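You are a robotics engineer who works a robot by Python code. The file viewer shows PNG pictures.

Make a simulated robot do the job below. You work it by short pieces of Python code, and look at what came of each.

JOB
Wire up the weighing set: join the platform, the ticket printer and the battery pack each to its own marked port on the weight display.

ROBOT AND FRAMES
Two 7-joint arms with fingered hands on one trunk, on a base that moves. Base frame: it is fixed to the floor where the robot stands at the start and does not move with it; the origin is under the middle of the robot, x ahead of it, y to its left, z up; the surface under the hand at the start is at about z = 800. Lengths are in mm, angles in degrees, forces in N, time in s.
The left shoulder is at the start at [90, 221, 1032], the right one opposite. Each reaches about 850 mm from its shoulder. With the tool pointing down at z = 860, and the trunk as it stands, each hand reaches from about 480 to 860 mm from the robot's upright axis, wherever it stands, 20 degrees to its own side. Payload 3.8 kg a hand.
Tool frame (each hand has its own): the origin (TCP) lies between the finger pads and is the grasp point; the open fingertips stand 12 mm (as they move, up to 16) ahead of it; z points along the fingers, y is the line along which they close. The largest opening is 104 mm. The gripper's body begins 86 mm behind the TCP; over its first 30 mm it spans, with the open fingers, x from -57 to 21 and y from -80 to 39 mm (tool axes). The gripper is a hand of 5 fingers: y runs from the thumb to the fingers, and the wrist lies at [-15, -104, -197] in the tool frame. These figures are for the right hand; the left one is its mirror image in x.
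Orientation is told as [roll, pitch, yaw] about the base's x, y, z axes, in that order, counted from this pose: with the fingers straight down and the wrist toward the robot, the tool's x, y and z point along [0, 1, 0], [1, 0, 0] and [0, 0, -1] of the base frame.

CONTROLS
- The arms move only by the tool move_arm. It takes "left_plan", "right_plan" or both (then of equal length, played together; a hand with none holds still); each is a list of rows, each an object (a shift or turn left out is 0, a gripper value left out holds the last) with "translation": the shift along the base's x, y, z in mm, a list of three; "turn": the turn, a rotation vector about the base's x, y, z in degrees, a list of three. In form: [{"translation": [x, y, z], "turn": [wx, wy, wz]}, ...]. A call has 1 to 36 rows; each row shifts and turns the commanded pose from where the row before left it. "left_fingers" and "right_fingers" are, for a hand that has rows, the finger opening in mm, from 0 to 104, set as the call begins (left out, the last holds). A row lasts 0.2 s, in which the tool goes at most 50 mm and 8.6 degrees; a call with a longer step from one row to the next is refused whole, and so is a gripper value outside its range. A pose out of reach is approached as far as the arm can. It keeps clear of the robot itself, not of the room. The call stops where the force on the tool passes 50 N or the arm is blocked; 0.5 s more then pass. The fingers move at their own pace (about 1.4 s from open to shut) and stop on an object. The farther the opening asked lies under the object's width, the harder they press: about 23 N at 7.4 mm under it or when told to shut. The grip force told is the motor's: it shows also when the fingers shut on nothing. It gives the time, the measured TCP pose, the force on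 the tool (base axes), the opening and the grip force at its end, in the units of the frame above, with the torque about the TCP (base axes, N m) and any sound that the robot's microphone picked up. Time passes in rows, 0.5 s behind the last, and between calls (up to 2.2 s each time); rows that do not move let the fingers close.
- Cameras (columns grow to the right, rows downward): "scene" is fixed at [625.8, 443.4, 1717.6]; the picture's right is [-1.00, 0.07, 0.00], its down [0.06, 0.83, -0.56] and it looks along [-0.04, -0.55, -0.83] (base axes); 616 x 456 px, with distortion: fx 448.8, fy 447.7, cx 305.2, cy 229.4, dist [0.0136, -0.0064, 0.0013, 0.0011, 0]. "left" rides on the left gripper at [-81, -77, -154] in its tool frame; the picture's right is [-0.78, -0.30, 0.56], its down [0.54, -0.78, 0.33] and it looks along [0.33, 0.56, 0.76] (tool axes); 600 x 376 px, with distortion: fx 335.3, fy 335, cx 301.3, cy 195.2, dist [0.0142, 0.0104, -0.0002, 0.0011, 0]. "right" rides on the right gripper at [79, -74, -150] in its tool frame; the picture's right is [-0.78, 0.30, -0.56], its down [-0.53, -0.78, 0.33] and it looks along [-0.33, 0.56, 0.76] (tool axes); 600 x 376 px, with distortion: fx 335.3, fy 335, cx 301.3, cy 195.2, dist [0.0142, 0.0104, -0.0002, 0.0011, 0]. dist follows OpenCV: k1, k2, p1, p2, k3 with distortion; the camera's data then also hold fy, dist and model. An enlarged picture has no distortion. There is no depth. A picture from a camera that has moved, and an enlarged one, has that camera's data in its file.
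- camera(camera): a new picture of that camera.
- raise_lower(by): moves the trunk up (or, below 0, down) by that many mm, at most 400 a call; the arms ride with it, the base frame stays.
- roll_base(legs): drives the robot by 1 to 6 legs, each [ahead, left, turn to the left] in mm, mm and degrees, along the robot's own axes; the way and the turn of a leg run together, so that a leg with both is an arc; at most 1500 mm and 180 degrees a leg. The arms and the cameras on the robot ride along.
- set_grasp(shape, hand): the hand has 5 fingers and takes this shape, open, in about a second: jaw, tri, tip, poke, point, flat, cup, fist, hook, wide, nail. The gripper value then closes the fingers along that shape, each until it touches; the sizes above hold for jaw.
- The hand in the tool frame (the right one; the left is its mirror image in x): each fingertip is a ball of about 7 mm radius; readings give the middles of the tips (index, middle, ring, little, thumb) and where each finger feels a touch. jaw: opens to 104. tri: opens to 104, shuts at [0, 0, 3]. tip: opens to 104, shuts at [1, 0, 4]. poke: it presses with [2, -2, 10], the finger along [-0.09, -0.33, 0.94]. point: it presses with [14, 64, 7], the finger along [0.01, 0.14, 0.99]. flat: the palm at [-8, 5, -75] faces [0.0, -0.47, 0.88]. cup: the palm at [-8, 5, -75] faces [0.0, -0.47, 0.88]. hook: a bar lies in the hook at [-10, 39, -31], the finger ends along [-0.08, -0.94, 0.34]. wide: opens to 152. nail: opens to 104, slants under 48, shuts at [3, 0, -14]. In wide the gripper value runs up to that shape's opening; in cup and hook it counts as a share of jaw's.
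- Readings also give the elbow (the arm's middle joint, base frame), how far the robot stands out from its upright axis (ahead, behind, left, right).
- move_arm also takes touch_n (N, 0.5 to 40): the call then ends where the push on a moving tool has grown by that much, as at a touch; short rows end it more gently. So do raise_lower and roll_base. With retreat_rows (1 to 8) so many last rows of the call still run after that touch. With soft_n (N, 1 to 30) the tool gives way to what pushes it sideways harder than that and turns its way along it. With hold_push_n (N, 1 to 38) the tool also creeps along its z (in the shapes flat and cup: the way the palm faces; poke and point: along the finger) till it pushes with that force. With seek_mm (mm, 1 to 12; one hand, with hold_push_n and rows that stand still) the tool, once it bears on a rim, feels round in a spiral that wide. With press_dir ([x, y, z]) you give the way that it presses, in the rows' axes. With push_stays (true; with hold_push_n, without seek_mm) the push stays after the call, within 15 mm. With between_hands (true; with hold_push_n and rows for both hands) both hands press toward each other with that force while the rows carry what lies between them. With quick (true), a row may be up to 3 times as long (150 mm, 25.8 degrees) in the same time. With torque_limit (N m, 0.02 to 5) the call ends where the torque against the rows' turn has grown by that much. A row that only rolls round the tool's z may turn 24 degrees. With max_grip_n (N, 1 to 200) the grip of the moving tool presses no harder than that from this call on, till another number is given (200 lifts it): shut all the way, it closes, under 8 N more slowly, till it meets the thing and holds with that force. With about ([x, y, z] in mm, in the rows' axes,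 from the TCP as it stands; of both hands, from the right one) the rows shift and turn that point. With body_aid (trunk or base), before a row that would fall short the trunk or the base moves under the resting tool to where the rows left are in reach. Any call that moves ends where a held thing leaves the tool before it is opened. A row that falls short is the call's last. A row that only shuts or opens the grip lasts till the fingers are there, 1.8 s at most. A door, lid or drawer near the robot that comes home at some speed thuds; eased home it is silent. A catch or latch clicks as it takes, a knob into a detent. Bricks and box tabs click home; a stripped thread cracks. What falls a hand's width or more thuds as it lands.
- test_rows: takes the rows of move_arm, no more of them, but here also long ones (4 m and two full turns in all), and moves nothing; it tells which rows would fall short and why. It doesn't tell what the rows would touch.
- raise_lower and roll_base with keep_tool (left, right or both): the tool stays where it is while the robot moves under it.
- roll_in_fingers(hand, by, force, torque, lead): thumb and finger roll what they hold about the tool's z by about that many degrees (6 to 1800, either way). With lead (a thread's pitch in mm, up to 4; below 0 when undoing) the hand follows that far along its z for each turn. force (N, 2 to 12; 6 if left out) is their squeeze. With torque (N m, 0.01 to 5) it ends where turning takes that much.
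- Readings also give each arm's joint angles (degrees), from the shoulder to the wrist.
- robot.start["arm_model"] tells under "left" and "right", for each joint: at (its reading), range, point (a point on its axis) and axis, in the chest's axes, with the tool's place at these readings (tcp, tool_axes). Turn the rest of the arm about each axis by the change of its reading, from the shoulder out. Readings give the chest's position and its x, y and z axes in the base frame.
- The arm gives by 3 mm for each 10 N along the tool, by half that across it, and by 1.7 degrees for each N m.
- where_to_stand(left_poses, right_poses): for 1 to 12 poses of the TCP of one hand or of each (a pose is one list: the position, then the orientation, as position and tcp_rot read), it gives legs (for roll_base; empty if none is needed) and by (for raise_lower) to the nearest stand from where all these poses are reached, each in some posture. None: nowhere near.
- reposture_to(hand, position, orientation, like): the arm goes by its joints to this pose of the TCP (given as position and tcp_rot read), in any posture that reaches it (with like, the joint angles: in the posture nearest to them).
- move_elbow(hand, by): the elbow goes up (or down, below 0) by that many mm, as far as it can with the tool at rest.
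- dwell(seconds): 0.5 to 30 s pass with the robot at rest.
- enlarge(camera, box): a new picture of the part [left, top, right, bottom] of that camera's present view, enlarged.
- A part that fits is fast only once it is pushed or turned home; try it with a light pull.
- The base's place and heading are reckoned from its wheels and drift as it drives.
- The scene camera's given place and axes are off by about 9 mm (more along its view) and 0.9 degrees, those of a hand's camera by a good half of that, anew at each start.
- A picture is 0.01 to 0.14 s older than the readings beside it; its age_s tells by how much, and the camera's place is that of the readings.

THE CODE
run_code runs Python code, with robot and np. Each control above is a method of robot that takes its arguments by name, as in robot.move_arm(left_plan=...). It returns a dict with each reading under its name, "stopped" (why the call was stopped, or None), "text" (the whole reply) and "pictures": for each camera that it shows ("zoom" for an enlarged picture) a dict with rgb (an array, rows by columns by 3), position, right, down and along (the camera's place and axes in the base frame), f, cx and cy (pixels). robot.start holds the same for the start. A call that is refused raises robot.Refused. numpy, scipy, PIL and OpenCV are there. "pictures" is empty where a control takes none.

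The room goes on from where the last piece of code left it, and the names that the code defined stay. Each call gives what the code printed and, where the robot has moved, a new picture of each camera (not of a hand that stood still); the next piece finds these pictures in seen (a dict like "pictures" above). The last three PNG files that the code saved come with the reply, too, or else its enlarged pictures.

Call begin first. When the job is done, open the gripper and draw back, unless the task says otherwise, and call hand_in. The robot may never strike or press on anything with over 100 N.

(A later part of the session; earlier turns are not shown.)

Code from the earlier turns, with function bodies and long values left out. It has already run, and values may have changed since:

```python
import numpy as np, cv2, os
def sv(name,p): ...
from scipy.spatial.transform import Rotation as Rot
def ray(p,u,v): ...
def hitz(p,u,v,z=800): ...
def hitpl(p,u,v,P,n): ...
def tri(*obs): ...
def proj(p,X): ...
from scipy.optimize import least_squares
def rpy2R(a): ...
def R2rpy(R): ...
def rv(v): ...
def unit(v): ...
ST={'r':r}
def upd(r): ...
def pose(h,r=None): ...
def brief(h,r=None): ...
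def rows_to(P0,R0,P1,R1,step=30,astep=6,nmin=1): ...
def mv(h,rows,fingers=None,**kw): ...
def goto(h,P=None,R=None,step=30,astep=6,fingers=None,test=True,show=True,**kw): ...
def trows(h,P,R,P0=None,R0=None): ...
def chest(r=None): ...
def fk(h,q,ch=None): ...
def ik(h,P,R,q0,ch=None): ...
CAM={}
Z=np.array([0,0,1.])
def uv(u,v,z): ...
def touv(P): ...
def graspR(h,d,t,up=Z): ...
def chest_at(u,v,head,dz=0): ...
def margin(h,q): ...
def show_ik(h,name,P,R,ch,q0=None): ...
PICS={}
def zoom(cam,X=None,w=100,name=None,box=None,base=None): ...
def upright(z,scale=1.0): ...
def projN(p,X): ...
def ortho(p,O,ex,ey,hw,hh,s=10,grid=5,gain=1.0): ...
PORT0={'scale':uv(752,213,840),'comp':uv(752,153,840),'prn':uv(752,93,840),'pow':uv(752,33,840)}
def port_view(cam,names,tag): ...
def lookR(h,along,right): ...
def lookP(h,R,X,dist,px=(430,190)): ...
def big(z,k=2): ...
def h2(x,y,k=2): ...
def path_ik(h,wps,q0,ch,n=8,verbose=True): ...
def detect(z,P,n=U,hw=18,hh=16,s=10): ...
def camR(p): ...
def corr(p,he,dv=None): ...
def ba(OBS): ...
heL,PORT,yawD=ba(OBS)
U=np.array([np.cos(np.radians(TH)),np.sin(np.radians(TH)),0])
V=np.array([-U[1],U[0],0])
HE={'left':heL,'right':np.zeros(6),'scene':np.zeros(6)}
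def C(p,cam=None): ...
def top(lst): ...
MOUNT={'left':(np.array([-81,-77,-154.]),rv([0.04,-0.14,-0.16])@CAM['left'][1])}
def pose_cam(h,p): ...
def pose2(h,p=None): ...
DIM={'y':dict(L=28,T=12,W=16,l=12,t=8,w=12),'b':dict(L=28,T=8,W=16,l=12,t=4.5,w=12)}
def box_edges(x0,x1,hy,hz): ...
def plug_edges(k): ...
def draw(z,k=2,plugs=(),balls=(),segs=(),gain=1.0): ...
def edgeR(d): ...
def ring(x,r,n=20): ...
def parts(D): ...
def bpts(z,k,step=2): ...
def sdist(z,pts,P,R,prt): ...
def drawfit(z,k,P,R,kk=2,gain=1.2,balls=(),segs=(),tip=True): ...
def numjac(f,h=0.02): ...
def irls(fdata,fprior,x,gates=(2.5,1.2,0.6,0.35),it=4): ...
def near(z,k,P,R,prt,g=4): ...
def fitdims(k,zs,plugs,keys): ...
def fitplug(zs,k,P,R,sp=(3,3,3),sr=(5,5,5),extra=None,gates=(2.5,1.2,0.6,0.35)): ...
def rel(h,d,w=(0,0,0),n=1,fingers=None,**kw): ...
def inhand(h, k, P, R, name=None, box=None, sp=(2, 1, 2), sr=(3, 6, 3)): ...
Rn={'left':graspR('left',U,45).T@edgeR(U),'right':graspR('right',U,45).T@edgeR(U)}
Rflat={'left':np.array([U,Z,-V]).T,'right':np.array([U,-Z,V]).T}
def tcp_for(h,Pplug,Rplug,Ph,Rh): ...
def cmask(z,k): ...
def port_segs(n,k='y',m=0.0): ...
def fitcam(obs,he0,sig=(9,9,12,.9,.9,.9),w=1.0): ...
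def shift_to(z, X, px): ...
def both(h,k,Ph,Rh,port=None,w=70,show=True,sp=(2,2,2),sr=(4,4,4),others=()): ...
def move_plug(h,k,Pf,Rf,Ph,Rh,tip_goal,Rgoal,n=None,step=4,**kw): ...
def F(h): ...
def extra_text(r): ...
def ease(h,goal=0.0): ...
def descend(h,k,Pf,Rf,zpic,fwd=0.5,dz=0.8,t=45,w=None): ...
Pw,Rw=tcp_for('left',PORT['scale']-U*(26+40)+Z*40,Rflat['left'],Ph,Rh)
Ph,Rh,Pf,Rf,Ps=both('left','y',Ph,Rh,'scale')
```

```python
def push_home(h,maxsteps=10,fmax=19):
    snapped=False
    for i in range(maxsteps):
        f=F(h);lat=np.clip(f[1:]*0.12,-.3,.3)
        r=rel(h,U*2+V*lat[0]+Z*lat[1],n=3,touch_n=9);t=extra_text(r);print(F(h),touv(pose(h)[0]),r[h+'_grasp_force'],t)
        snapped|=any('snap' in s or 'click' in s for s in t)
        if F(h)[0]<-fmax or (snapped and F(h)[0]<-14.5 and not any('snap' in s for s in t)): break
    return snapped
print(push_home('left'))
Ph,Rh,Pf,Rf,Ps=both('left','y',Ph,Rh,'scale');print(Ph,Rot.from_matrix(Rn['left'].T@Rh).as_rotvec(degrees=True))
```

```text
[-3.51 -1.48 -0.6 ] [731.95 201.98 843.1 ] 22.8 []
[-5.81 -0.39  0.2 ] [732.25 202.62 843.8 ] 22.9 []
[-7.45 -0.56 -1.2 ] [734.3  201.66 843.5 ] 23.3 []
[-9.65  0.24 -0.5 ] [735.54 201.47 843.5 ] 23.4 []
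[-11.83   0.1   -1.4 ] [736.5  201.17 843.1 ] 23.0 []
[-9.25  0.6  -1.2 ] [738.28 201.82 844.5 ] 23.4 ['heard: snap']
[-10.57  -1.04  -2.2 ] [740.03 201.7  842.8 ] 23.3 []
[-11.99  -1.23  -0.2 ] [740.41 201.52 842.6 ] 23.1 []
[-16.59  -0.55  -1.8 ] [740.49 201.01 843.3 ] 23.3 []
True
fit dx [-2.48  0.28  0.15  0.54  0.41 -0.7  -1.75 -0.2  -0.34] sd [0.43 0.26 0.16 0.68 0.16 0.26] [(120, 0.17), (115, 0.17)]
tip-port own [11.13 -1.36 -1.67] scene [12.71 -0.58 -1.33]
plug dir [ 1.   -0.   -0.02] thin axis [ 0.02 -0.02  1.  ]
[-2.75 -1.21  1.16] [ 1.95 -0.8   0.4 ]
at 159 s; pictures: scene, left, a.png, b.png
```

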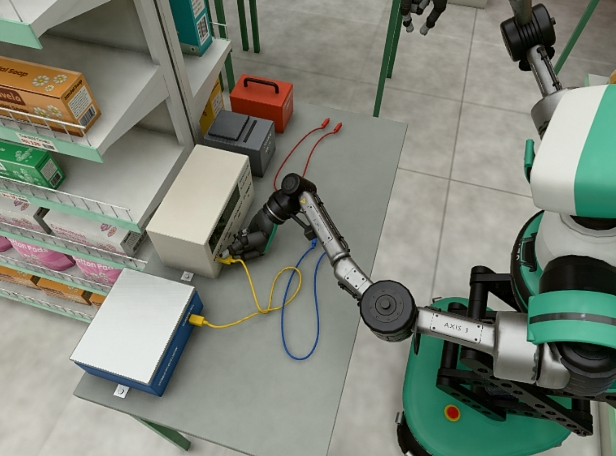

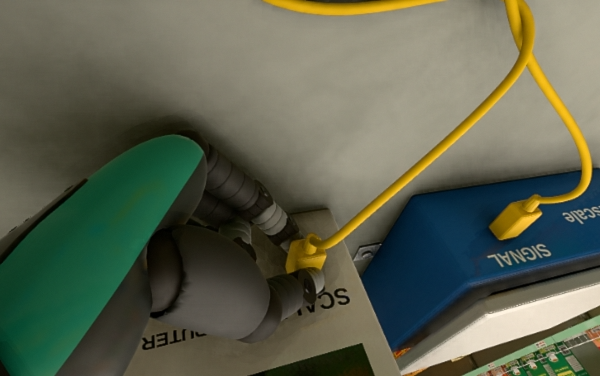

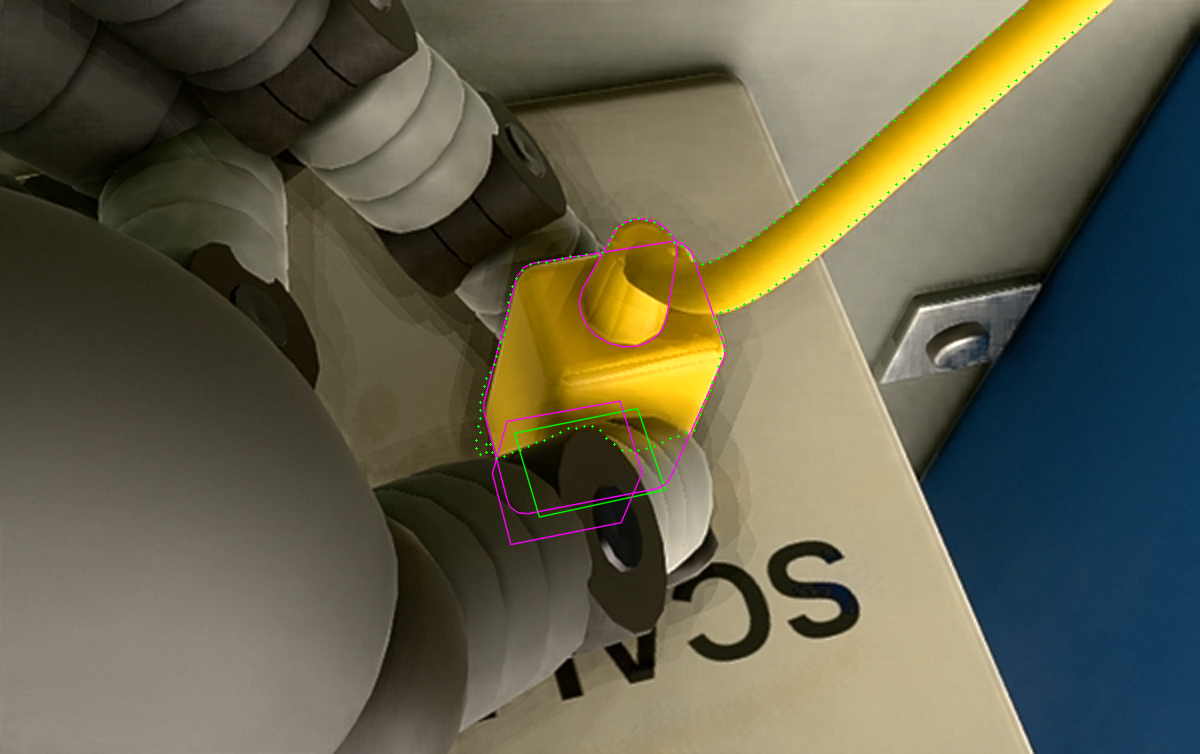

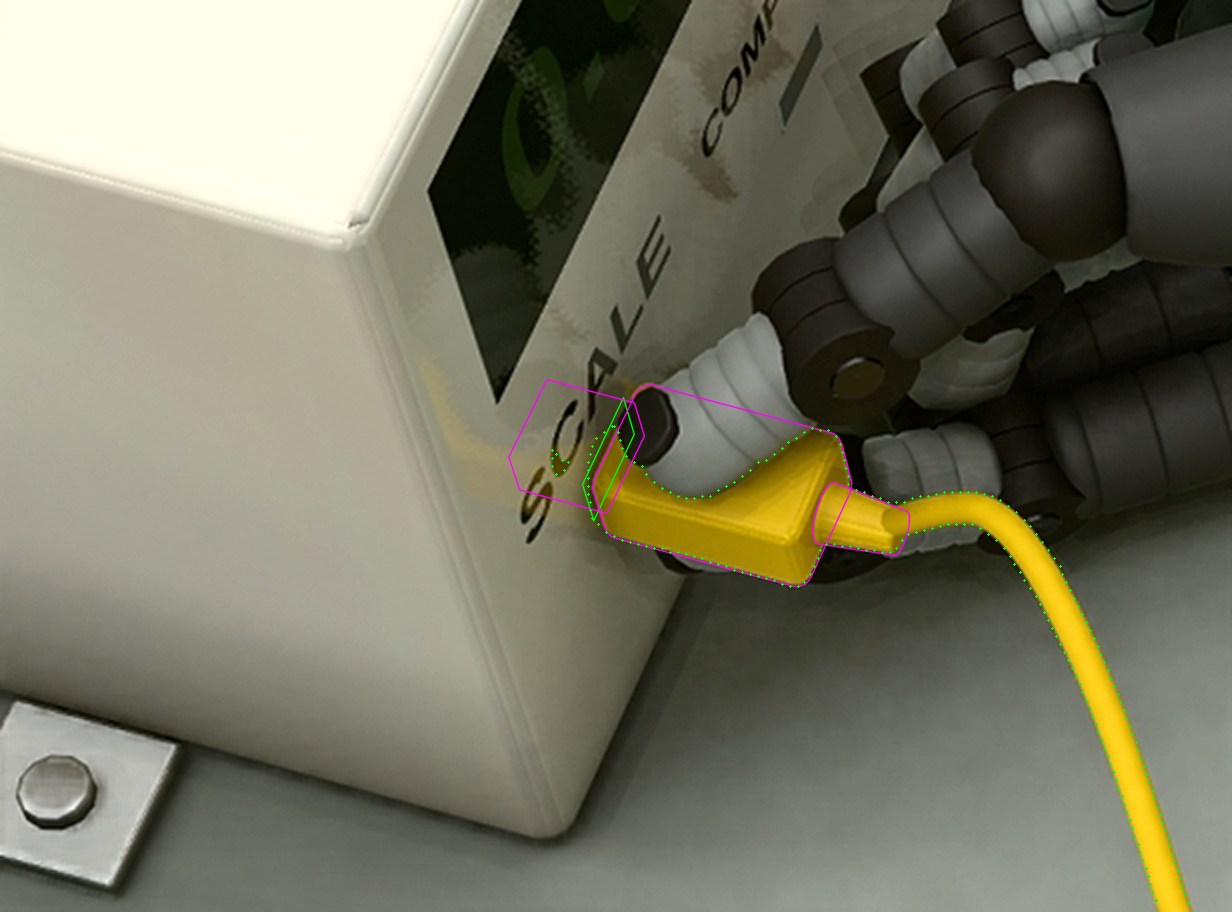

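```python
ease('left',2.5)
ease('left',0)
r=mv('left',[{}]*5,fingers=22);brief('left')
r=rel('left',-V*28-U*12+Z*1,n=8,touch_n=4);brief('left')
r=rel('left',Z*70-U*30,n=6)
z=zoom('scene',box=[170,230,330,370]);sv('a.png',big(z))
```

```text
F [-16.01  -0.47  -1.53] [740.58 201.05 843.4 ] []
  F [-11.27  -0.17  -1.91] [740.46 200.79 843.5 ] []
  F [-4.41 -1.62 -1.61] [739.21 200.13 842.9 ] []
  F [-0.28 -1.53 -0.65] [738.77 200.18 842.6 ] []
  F [ 0.31 -2.21  0.54] [739.28 201.11 842.6 ] []
  F [ 2.5  -1.1   1.03] [739.09 201.04 842.5 ] []
  F [ 2.02 -0.15  1.41] [739.13 200.95 842.4 ] []
  F [ 2.74 -0.2   0.19] [739.16 200.86 842.6 ] []
  F [-2.54 -0.31  0.2 ] [740.05 200.75 843.1 ] []
  F [-2.68 -0.24  0.5 ] [740.05 200.75 843.1 ] []
  F [-1.41  0.3  -1.64] [739.96 200.72 843.2 ] []
  F [ 4.01 -0.57  0.04] [738.99 200.16 844.1 ] []
  F [ 3.13 -0.87  0.42] [739.12 200.1  844.1 ] []
  F [-1.26 -2.62  0.14] [740.   201.48 843.1 ] []
left t 179.0 stop: None P [766.2, -59.2, 843.4] rpy [-12.8, 88.5, -167.5] F [-0.59, -0.35, -0.54] w 24.3 gf 0.1 q [90.1, 4.1, -76.1, 54.3, 18.2, -94.4, -87.7] elb [455.6, 138.7, 962.1]
left t 181.1 stop: None P [743.7, -83.0, 844.1] rpy [-12.2, 88.5, -166.7] F [-0.1, -0.3, -0.6] w 24.3 gf 0.0 q [89.9, 0.6, -76.3, 53.6, 17.6, -96.6, -86.1] elb [447.2, 123.4, 960.0]
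at 183 s; pictures: scene, left, a.png
```

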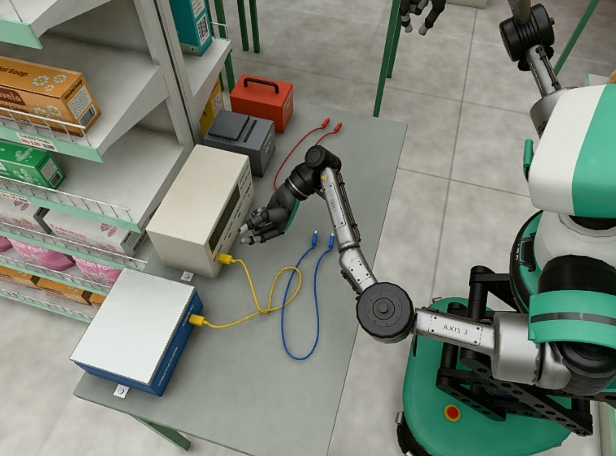

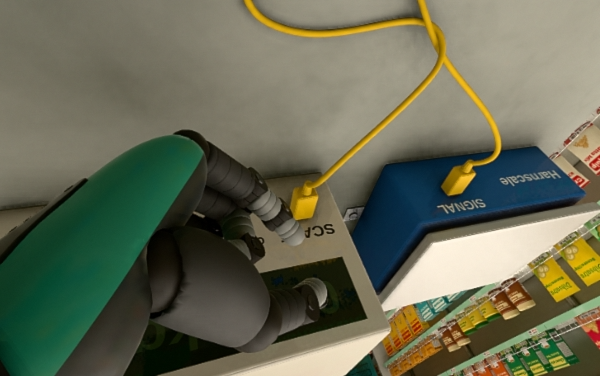

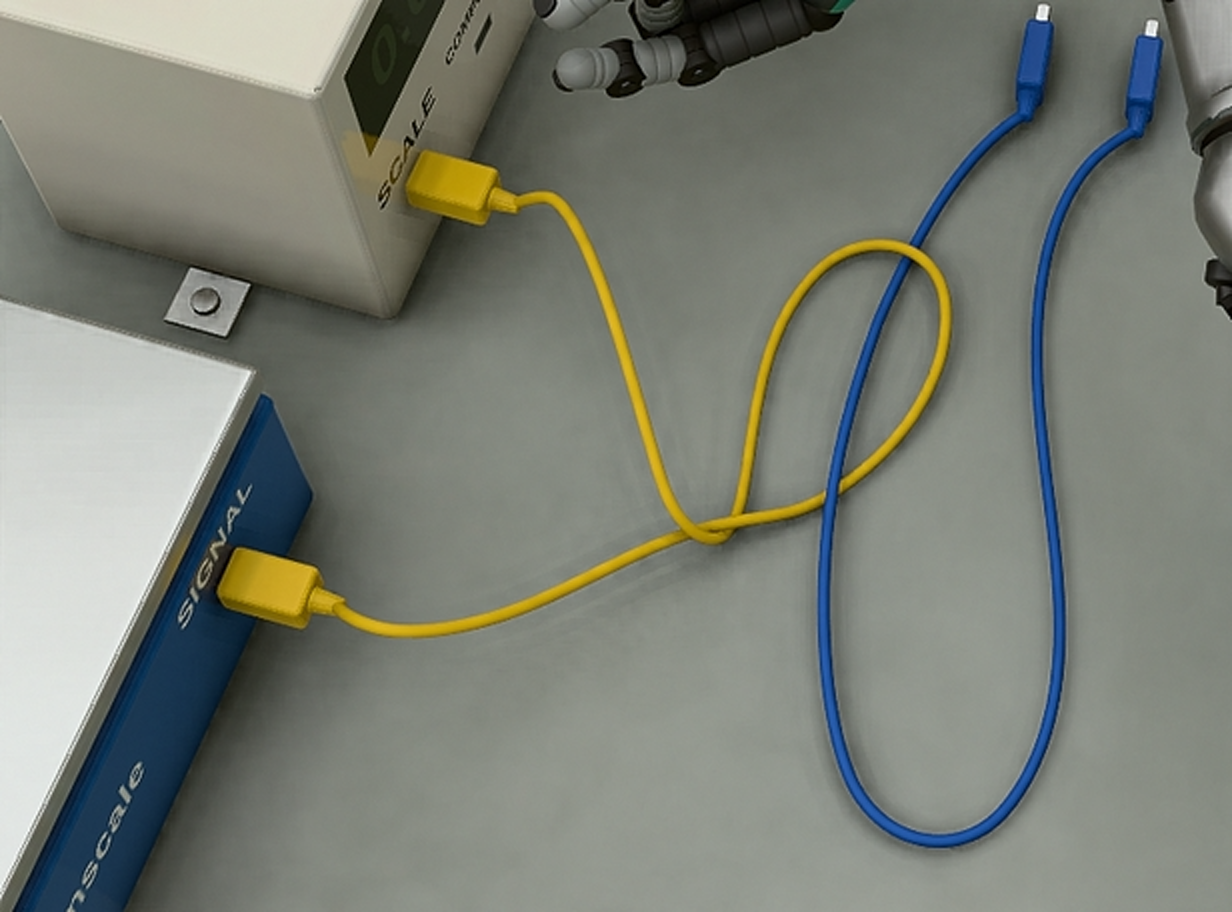

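```python
Bm=uv(552,68,809)
r=goto('left',uv(640,200,950),graspR('left',U,30),show=False)
R1=graspR('left',unit(U+0.6*V),10);P1=lookP('left',R1,Bm,235,(470,170));print(touv(P1),trows('left',P1,R1)[:60])
r=goto('left',P1,R1)
z=zoom('left',Bm,200,'b_b');sv('a.png',big(z))
R1=graspR('left',V,5);P1=lookP('left',R1,Bm,240,(470,200));print(touv(P1),trows('left',P1,R1)[:60])
r=goto('left',P1,R1)
z=zoom('left',Bm,200,'b_c');sv('b.png',big(z))
```

```text
[620.12 130.66 884.93] every row is in reach
left fingertips at the last pose, as n
left t 188.1 stop: None P [629.1, -87.7, 887.9] rpy [9.7, 0.1, -79.1] F [-0.3, -0.3, -0.2] w 24.2 gf 0.1 q [70.1, 19.3, -31.0, 94.3, 51.3, -91.3, -18.9] elb [447.0, 237.9, 892.2]
   err [ 1.38 -0.57  2.97] rot 0.41
[545.91 154.11 887.2 ] every row is in reach
left fingertips at the last pose, as n
left t 190.6 stop: None P [564.4, -39.0, 884.6] rpy [5.1, -0.2, -19.5] F [0.2, 0.9, 0.3] w 24.2 gf 0.1 q [67.1, 21.7, -40.5, 116.9, 23.6, -115.1, 46.3] elb [438.9, 250.3, 878.4]
   err [-1.44  0.92 -2.6 ] rot 0.37
at 191 s; pictures: scene, left, a.png, b.png
```

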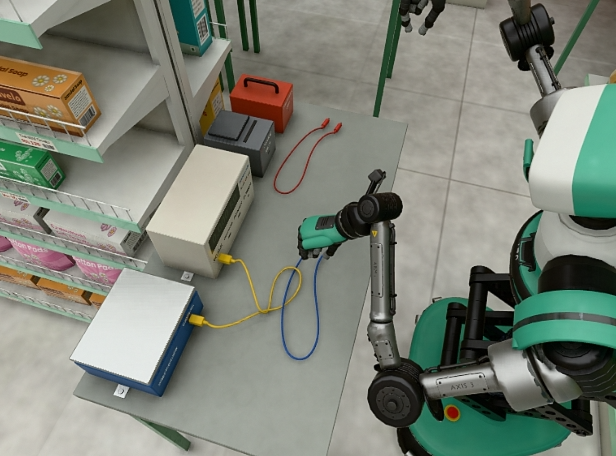

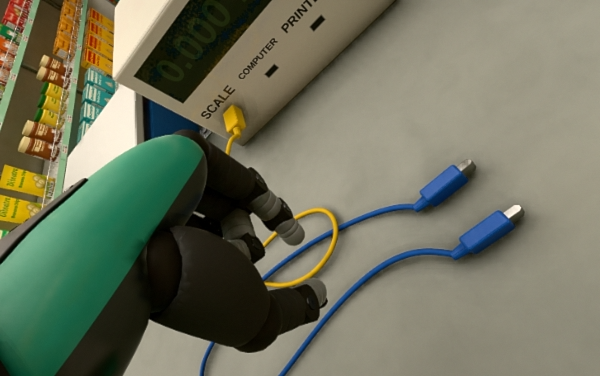

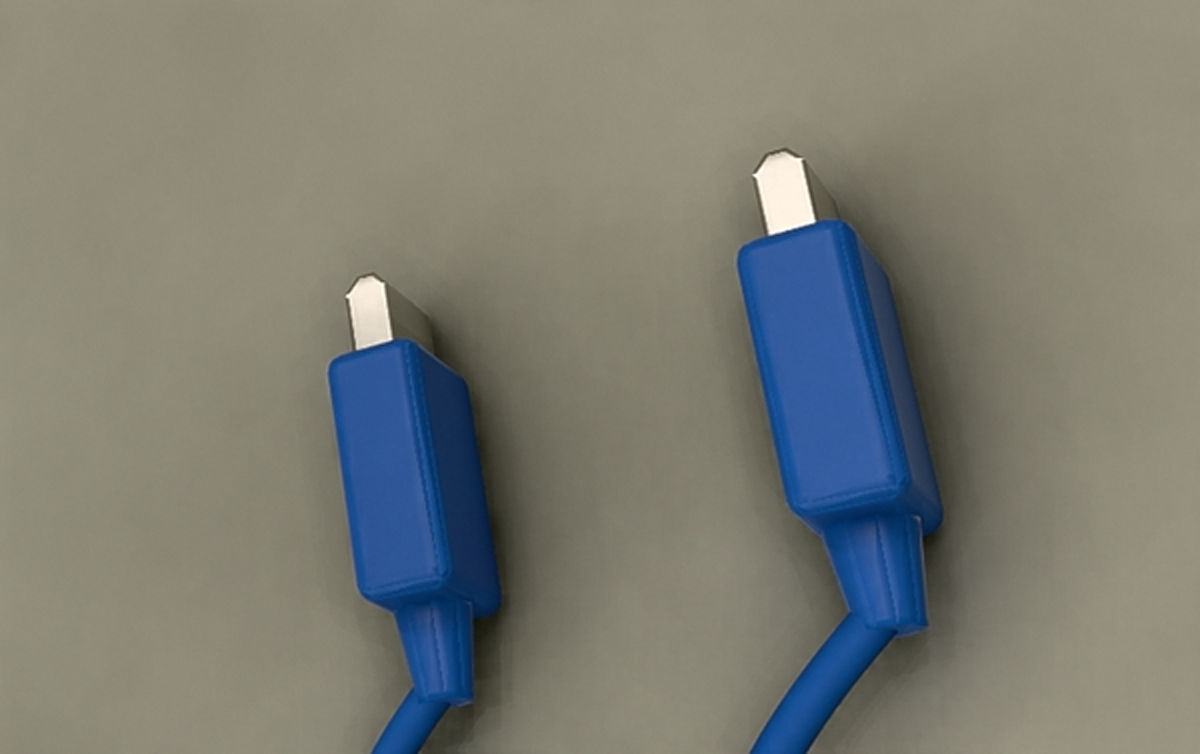

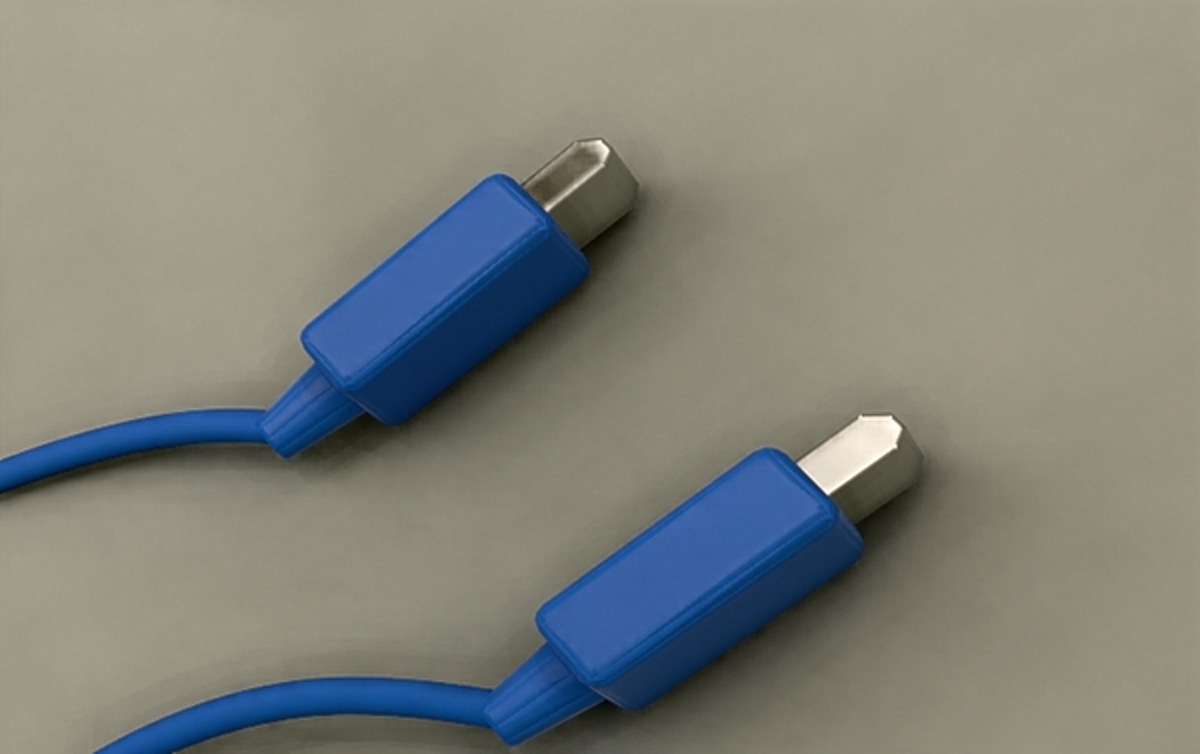

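```python
DIM['b'].update(L=28,T=9.5,W=17,rr=1.6,s0=4,s1=2.8,sl=10)
Ba,Bb,Bc=C(PICS['b_a']),C(PICS['b_b']),C(PICS['b_c'])
def ends(f,r_):
    a=tri((Bb,*h2(*f[0])),(Bc,*h2(*f[1])));b=tri((Bb,*h2(*r_[0])),(Bc,*h2(*r_[1])));print(touv(a[0]),a[1],touv(b[0]),b[1])
    return ((a[0]+b[0])/2*[1,1,0]+Z*809,unit((a[0]-b[0])*[1,1,0]))
b1=ends(((372,350),(526,197)),((403,590),(322,362)));b2=ends(((795,234),(805,476)),((848,502),(560,655)))
D,PR,zz=fitdims('b',[Ba,Bb,Bc],[b1,b2],['L','T','W','rr','s0','s1','sl']);DIM['b'].update(D)
b1c,b1d=PR[0][0],PR[0][1][:,0];b2c,b2d=PR[1][0],PR[1][1][:,0]
sv('a.png',drawfit(zz[2],'b',*PR[0]))
# park the left hand high on the left
r=goto('left',uv(540,330,1050),graspR('left',U,20))
qR=np.array([85,63,-48,118,87,-59,-53.])
RiR=graspR('right',U,45)
q,e=ik('right',uv(600,-150,1000),RiR,qR);print(q,e)
```

```text
[572.41  63.15 816.66] [0.68, 0.68] [569.34  89.82 816.59] [0.88, 0.88]
[532.72  58.17 816.22] [0.51, 0.51] [529.18  85.26 817.52] [1.05, 1.05]
{'L': np.float64(27.77), 'T': np.float64(9.95), 'W': np.float64(17.04), 'rr': np.float64(1.99), 's0': np.float64(3.95), 's1': np.float64(2.66), 'sl': np.float64(10.02)} [0.16 0.08 0.16 0.12 0.06 0.06 0.11] [(153, 0.09), (175, 0.09), (207, 0.08), (229, 0.07), (180, 0.09), (203, 0.08)]
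[570.28  76.54 810.84] [ 0.12 -0.99  0.  ]
[530.74  71.67 810.9 ] [ 0.12 -0.99  0.  ]
left t 194.3 stop: None P [621.3, 125.7, 1048.3] rpy [20.2, 0.4, -110.2] F [-0.1, 0.8, 0.0] w 24.2 gf 0.1 q [85.8, 52.1, -23.2, 95.5, 99.6, -103.5, -53.5] elb [445.8, 391.1, 991.4]
   err [ 1.44 -1.87 -1.7 ] rot 0.6
[ 84.11  65.45 -43.66 107.04  98.54 -62.57 -69.77] 0.0017233706684307481
at 194 s; pictures: scene, left, a.png
```

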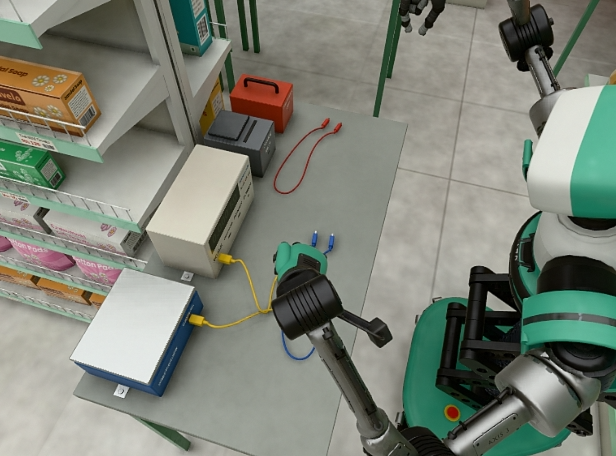

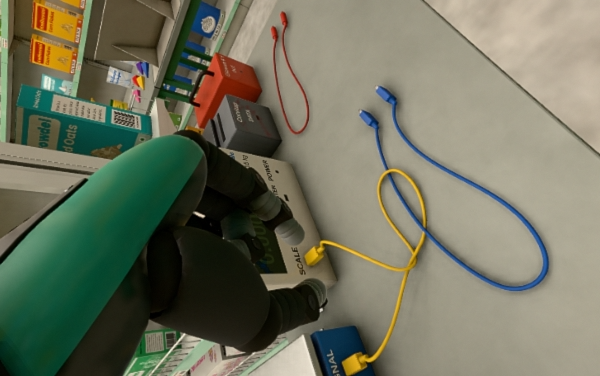

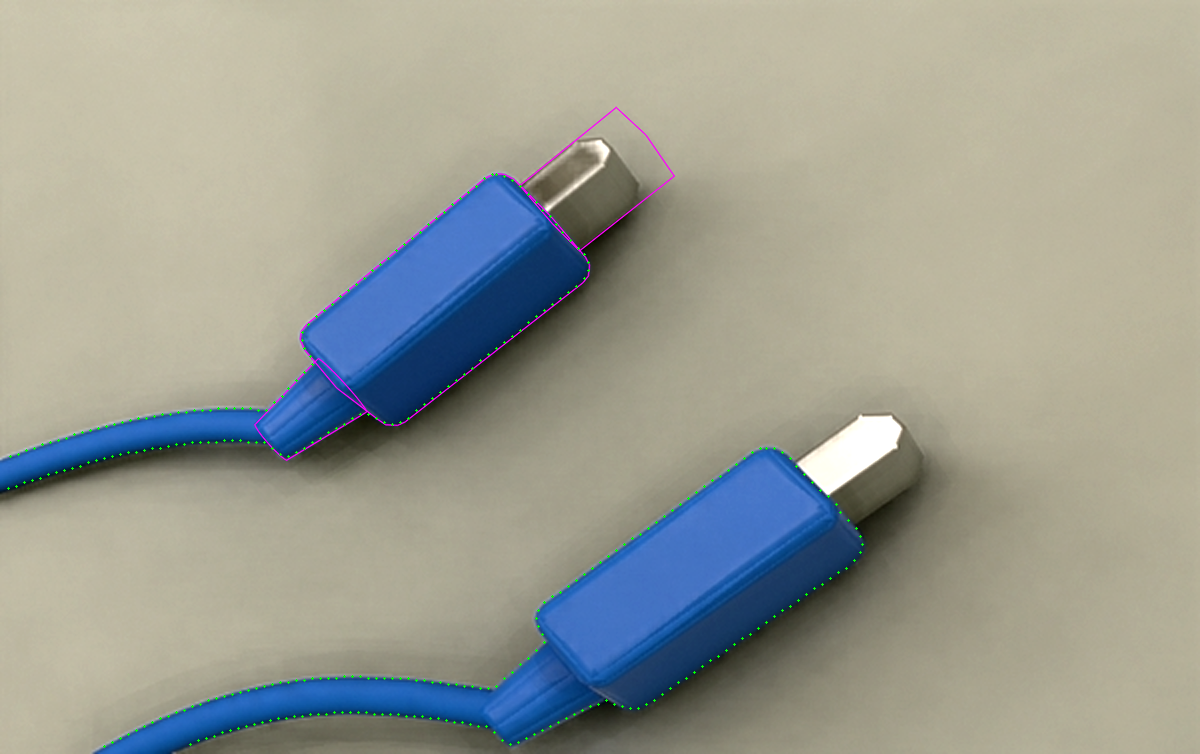

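```python
DIM['b'].update(L=28,T=10,W=17,l=9)
print(trows('left',uv(470,500,1020),graspR('left',unit(U+0.5*V),20))[:200])
r=goto('left',uv(470,500,1020),graspR('left',unit(U+0.5*V),20))
Pn=uv(520,-200,1120);q,e=ik('right',Pn,RiR,qR);print(q,e)
r=upd(robot.reposture_to(hand='right',position=Pn.tolist(),orientation=R2rpy(RiR).tolist(),like=q.tolist()));brief('right')
```

```text
every row is in reach
left fingertips at the last pose, as now bent (base frame): [[615.0, 296.0, 1018.0], [602.0, 316.0, 1070.0], [615.0, 321.0, 1083.0], [624.0, 323.0, 1093.0], [610.0, 332.0, 1019.0
left t 196.2 stop: None P [611.6, 315.1, 1021.0] rpy [19.8, -0.5, -82.9] F [-0.3, 0.9, -0.5] w 24.2 gf 0.0 q [34.7, 71.1, 28.7, 104.2, 99.1, -101.4, -50.1] elb [340.8, 495.0, 963.0]
   err [0.02 3.87 1.  ] rot 0.63
[ 94.81  72.32 -34.04 106.78 110.85 -78.94 -66.92] 0.0018313555027259626
right t 201.0 stop: None P [422.0, -364.3, 1120.4] rpy [-44.9, 0.0, 70.4] F [-0.3, 0.2, 0.0] w 11.0 gf 0.0 q [98.0, 72.7, -37.1, 106.3, 111.8, -78.6, -67.2] elb [35.5, -456.7, 1039.1]
at 201 s; pictures: scene, right, left
```

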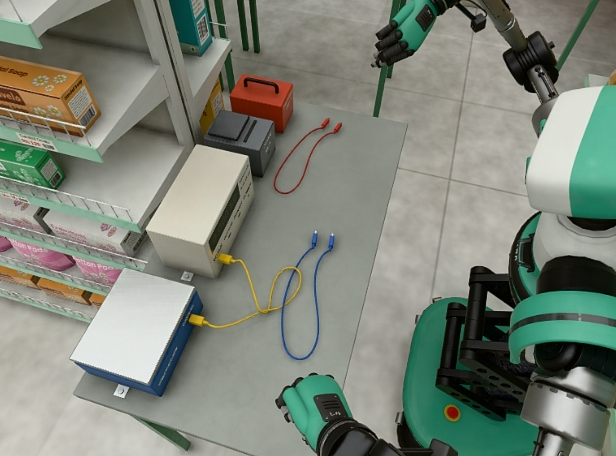

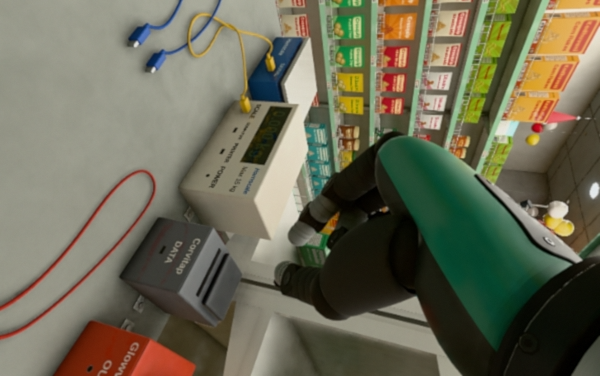

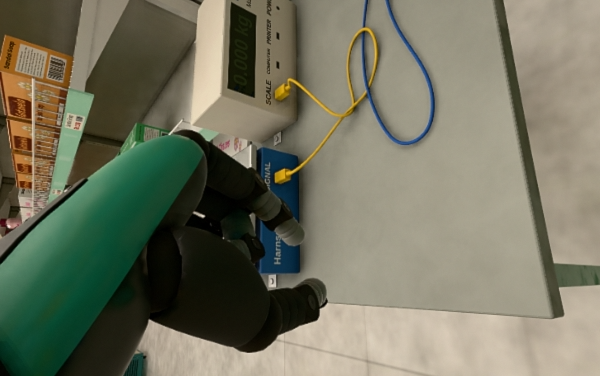

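```python
for n in PORT: PORT0[n]=PORT[n].copy()
def visible(base,X,h):
    if (X-base['position'])@base['along']<50: return False
    c=proj(base,X);return 15<c[0]<585 and 15<c[1]<361
def port_view2(cam,names,tag):
    base=robot.camera(camera=cam)['pictures'][cam];out=[]
    for n in names:
        if not visible(base,PORT[n],cam): continue
        z=zoom(cam,PORT[n],100,tag+'_'+n,base=base);d=detect(C(z),PORT[n])
        if d is not None: print(tag,n,touv(d[0]-PORT[n]),np.round(d[1],1));out.append((tag,n,z,proj(C(z),d[0])))
    return out
names=['comp','prn','pow','data','out'];OBR=[]
RrR=graspR('right',U,48,V);Rm=uv(645,-325,807)
seq=[('w1',uv(640,-250,930),RiR),('w2',uv(640,-60,930),RiR),('w3',uv(660,-90,905),RrR),('w4',uv(660,-250,905),RrR),('w5',uv(630,-290,900),graspR('right',-V,45)),('w6',uv(650,-180,970),graspR('right',-V,5))]
for tag,P,R_ in seq:
    t=trows('right',P,R_)
    if not t.startswith('every'): print(tag,t[:300]);break
    r=goto('right',P,R_,fingers=40,show=False)
    if r['stopped']: print(r['stopped']);break
    OBR+=port_view2('right',names,tag)
    if tag=='w5': z=zoom('right',Rm,150,'r_a');sv('a.png',big(z))
brief('right')
```

```text
w1 comp [-0.16 -7.43 -4.81] [13.2  5.6 71.2]
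w1 prn [-0.09 -4.43 -4.33] [13.2  5.7 71.2]
w1 pow [-0.03 -1.5  -3.98] [ 6.8  6.4 31.7]
w1 data [ 0.14  6.68 -3.09] [12.6  5.4 64.6]
w1 out [ 0.28 13.15 -1.94] [ 6.5  6.3 30.9]
w2 comp [-0.06 -2.94 -3.62] [13.   5.6 70.3]
w2 prn [ 0.    0.15 -3.34] [13.   5.7 70.5]
w2 pow [ 0.06  3.09 -3.06] [ 6.6  6.3 31.3]
w3 data [-0.03 -1.4  -2.47] [12.5  5.3 63.7]
w3 out [ 0.12  5.74 -1.69] [ 6.3  6.2 29.6]
w4 out [-0.   -0.22 -3.18] [ 6.4  6.3 29.9]
w5 out [-0.04 -1.98 -4.03] [ 6.3  6.3 29.8]
w6 pow [-0.15 -7.35 -0.88] [ 6.5  6.4 31.5]
w6 data [-0.   -0.22 -2.11] [10.8  5.3 51.2]
right t 216.5 stop: None P [550.2, -388.2, 970.3] rpy [-5.0, 0.3, -19.9] F [-0.3, 0.3, 0.0] w 38.6 gf 0.1 q [94.3, 43.9, -51.1, 90.1, 54.6, -92.4, 30.0] elb [173.9, -417.5, 1010.1]
at 217 s; pictures: scene, right, a.png
```

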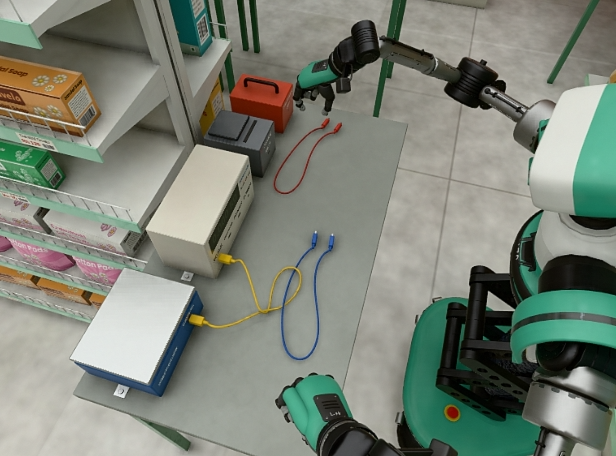

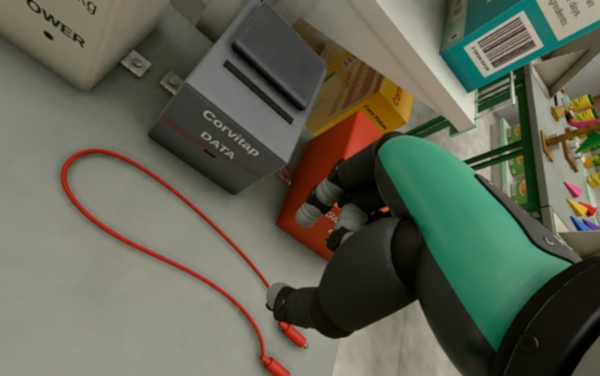

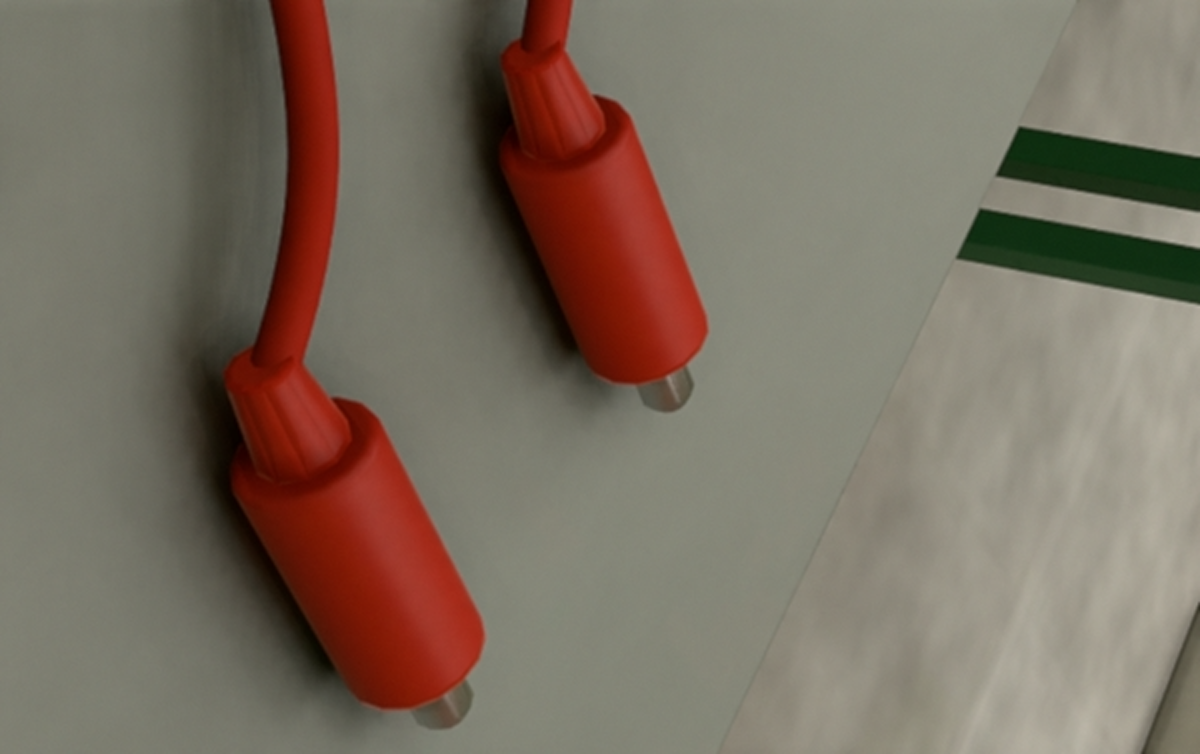

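```python
R1=graspR('right',-V,5);P1=lookP('right',R1,Rm,235,(140,200));print(touv(P1),trows('right',P1,R1)[:60])
r=goto('right',P1,R1,show=False);z=zoom('right',Rm,200,'r_b');sv('a.png',big(z))
OBR+=port_view2('right',names,'w7')
def ba2(OBS,he0,hes=(4,4,4,.5,.5,.5),drift=False,PS=None):
    views=sorted({o[0] for o in OBS});nm=sorted({o[1] for o in OBS});PS=PS or {'data':1.5,'out':2}
    def unpack(x):
        P={n:PORT[n]+x[6+3*i:9+3*i] for i,n in enumerate(nm)};k=6+3*len(nm)
        return x[:6],P,{v:x[k+6*i:k+6*i+6] for i,v in enumerate(views)},x[-3:]
    def f(x):
        he,P,dv,g=unpack(x);res=[(he-he0)/np.array(hes),g/(np.array([10,10,1]) if drift else np.array([.7,.7,.05]))]
        for v,n,z,px in OBS: res.append((proj(corr(z,he,dv[v]),rv([0,0,g[2]])@(P[n]-PORT['prn'])+PORT['prn']+[g[0],g[1],0])-px)/z['f']*2000/1.0)
        for v in views: res+= [dv[v][:3]/0.7,dv[v][3:]/0.12]
        for n in nm: res.append((P[n]-PORT[n])/np.array([PS.get(n,.3),PS.get(n,.3),.3]))
        return np.concatenate(res)
    s=least_squares(f,np.r_[he0,np.zeros(3*len(nm)+6*len(views)+3)]);he,P,dv,g=unpack(s.x);sd=np.sqrt(np.diag(np.linalg.inv(s.jac.T@s.jac)))
    print('cost',2*s.cost,'dof',len(s.fun)-len(s.x));print('he',he,sd[:6],'g',g,sd[-3:])
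    for n in P: print(n,touv(P[n]),touv(P[n]-PORT[n]))
    for v in dv: print(v,dv[v])
    return he,P,g
heR,P_,g=ba2(OBR,np.zeros(6))
ms=[];mr=[]
for k,z in PICS.items():
    if z['cam']=='right':
        P,R_=z['tcp'];ms.append(R_.T@(z['position']-P));mr.append(Rot.from_matrix((R_.T@camR(z))@CAM['right'][1].T).as_rotvec(degrees=True))
print(np.mean(ms,0),np.std(ms,0),np.mean(mr,0),np.std(mr,0))
```

```text
[ 633.66 -404.32  882.84] every row is in reach
right fingertips at the last pose, as 
w7 out [-0.02 -0.75 -5.31] [ 6.5  6.4 30.6]
cost 36.290473611321254 dof 30
he [ -0.27   2.83 -16.29   0.28   0.56   0.26] [0.96 1.2  0.76 0.2  0.17 0.12] g [ 0.08  0.83 -0.02] [0.58 0.52 0.05]
comp [754.4  142.63 845.78] [ 0.16 -0.14 -0.03]
data [ 753.75 -127.72  845.86] [-1.27  1.41  0.26]
out [ 753.31 -292.18  845.87] [-1.21  2.78  0.01]
pow [754.25  22.53 845.74] [-0.14  0.19 -0.07]
prn [754.33  82.52 845.78] [ 0.02 -0.03 -0.03]
w1 [-0.32 -1.36 -0.2  -0.02  0.03 -0.15]
w2 [-0.04 -0.04  0.29 -0.   -0.04  0.03]
w3 [-0.24  0.18 -0.37  0.    0.08  0.01]
w4 [-0.03  0.19 -0.28  0.04  0.03  0.02]
w5 [ 0.34  0.12  0.16 -0.01 -0.03  0.05]
w6 [ 0.25  0.19 -0.34  0.05 -0.01 -0.02]
w7 [-0.04 -0.1  -0.02 -0.01  0.01 -0.01]
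[  78.51  -73.49 -150.77] [0.89 1.   0.85] [-0.17  0.05  0.03] [0.06 0.04 0.07]
at 219 s; pictures: scene, right, a.png
```

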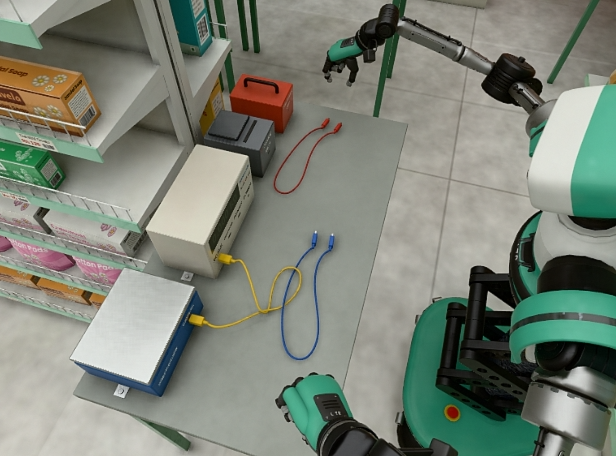

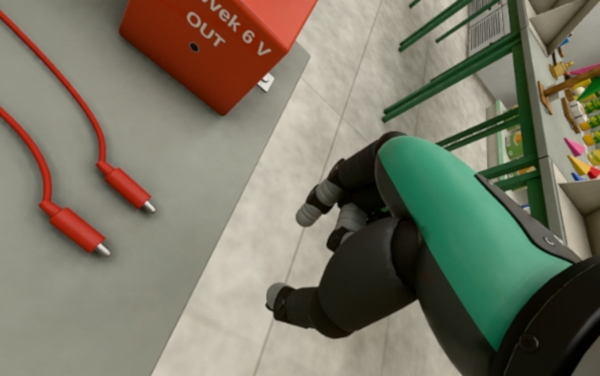

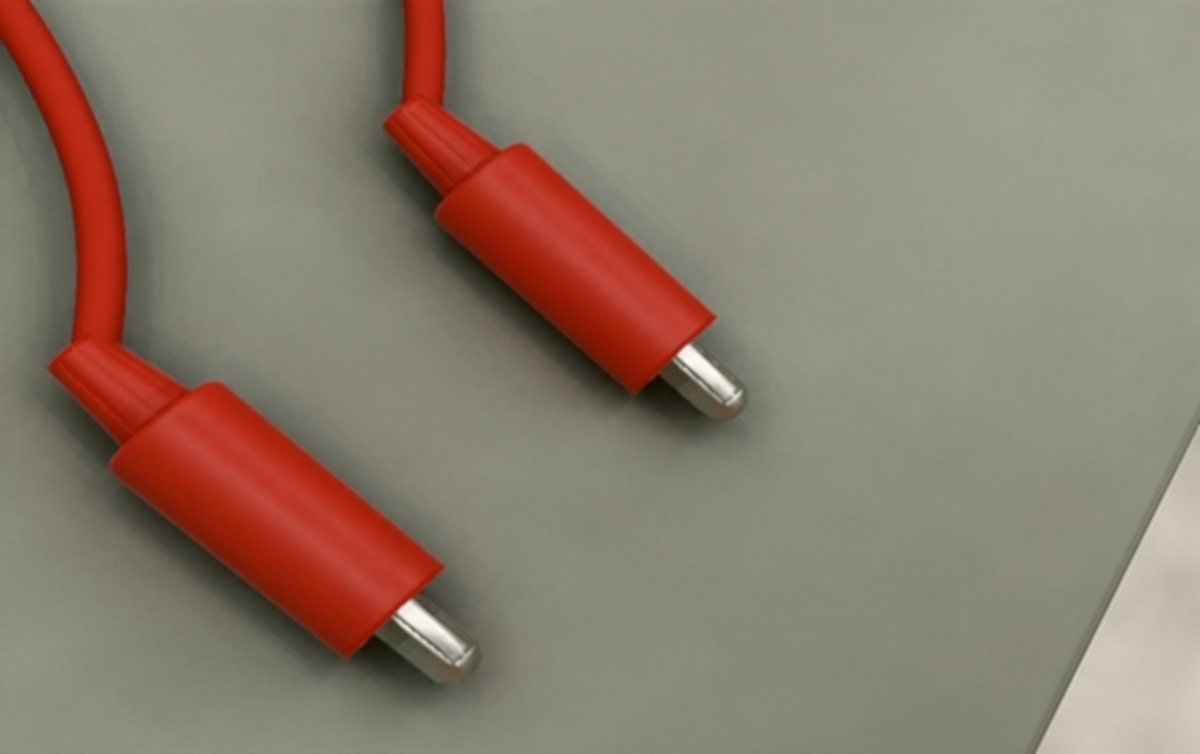

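```python
heR,P_,g=ba2(OBR,np.zeros(6),hes=(4,4,15,.5,.5,.5),PS={'data':2,'out':3})
HE['right']=heR
MOUNT['right']=(np.array([78.8,-73.7,-150.4]),rv([-0.17,0.05,0.03])@CAM['right'][1])
for n in ['data','out']: PORT[n]=P_[n]
z=zoom('right',box=[230,170,390,330]);Pt,Rt=pose_cam('right',z);ft=np.array(ST['r']['right_fingertips']);print(ft)
sv('a.png',draw(C(z),1.5,(),[(Pt+Rt@ft[0],7),(Pt+Rt@ft[4],7)]))
DIM['r']=dict(L=28,R=6.5,rr=0.6,s0=4,s1=2.7,sl=10,l=10,t=5.5)
Ra_,Rb_=C(PICS['r_a']),C(PICS['r_b'])
def ends2(A,B,f,r_):
    a=tri((A,*h2(*f[0])),(B,*h2(*f[1])));b=tri((A,*h2(*r_[0])),(B,*h2(*r_[1])));print(touv(a[0]),a[1],touv(b[0]),b[1],np.linalg.norm(a[0]-b[0]))
    return ((a[0]+b[0])/2,unit((a[0]-b[0])*[1,1,0]))
r1=ends2(Ra_,Rb_,((648,342),(676,356)),((560,138),(478,182)));r2=ends2(Ra_,Rb_,((417,658),(395,614)),((300,452),(162,424)))
D,PR,zz=fitdims('r',[Ra_,Rb_],[r1,r2],['L','R','s0','s1','sl']);DIM['r'].update(D)
r1c,r1d=PR[0][0],PR[0][1][:,0];r2c,r2d=PR[1][0],PR[1][1][:,0]
sv('b.png',drawfit(zz[1],'r',*PR[1]))
```

```text
cost 18.432014804809118 dof 30
he [ -0.45   2.37 -16.73   0.2    0.6    0.24] [0.96 1.21 0.78 0.2  0.18 0.12] g [ 0.05  0.84 -0.02] [0.6  0.54 0.05]
comp [754.41 142.64 845.79] [ 0.16 -0.13 -0.02]
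data [ 753.65 -127.66  845.87] [-1.37  1.47  0.28]
out [ 753.25 -292.16  845.88] [-1.28  2.79  0.02]
pow [754.22  22.56 845.75] [-0.17  0.22 -0.07]
prn [754.32  82.54 845.79] [ 0.01 -0.01 -0.02]
w1 [-0.2  -1.23 -0.24 -0.03  0.03 -0.13]
w2 [-0.    0.04  0.26 -0.01 -0.04  0.03]
w3 [-0.22  0.14 -0.41  0.02  0.07  0.01]
w4 [-0.06  0.18 -0.3   0.04  0.04  0.02]
w5 [ 0.26  0.07  0.17 -0.02 -0.03  0.04]
w6 [ 0.29  0.16 -0.45  0.05 -0.01 -0.03]
w7 [-0.12 -0.19 -0.06 -0.02  0.02 -0.02]
[[  0.2  26.7   4.5]
 [ -8.7  -4.2 -46.7]
 [-25.3  -6.7 -55.6]
 [-37.6  -7.1 -62.1]
 [ -0.1 -28.5   2.4]]
[ 647.01 -326.9   807.49] [0.18, 0.18] [ 652.54 -300.    806.99] [0.23, 0.23] 27.4654280169998
[ 608.61 -318.9   807.52] [0.09, 0.09] [ 614.33 -291.86  807.11] [0.24, 0.24] 27.63833822154522
{'L': np.float64(27.78), 'R': np.float64(6.15), 's0': np.float64(3.96), 's1': np.float64(2.73), 'sl': np.float64(10.08)} [0.18 0.04 0.07 0.07 0.12] [(191, 0.08), (203, 0.1), (164, 0.11), (197, 0.09)]
[ 649.4  -313.33  807.74] [-0.21 -0.98  0.  ]
[ 611.33 -305.49  807.54] [-0.2  -0.98  0.  ]
at 219 s; pictures: a.png, b.png
```

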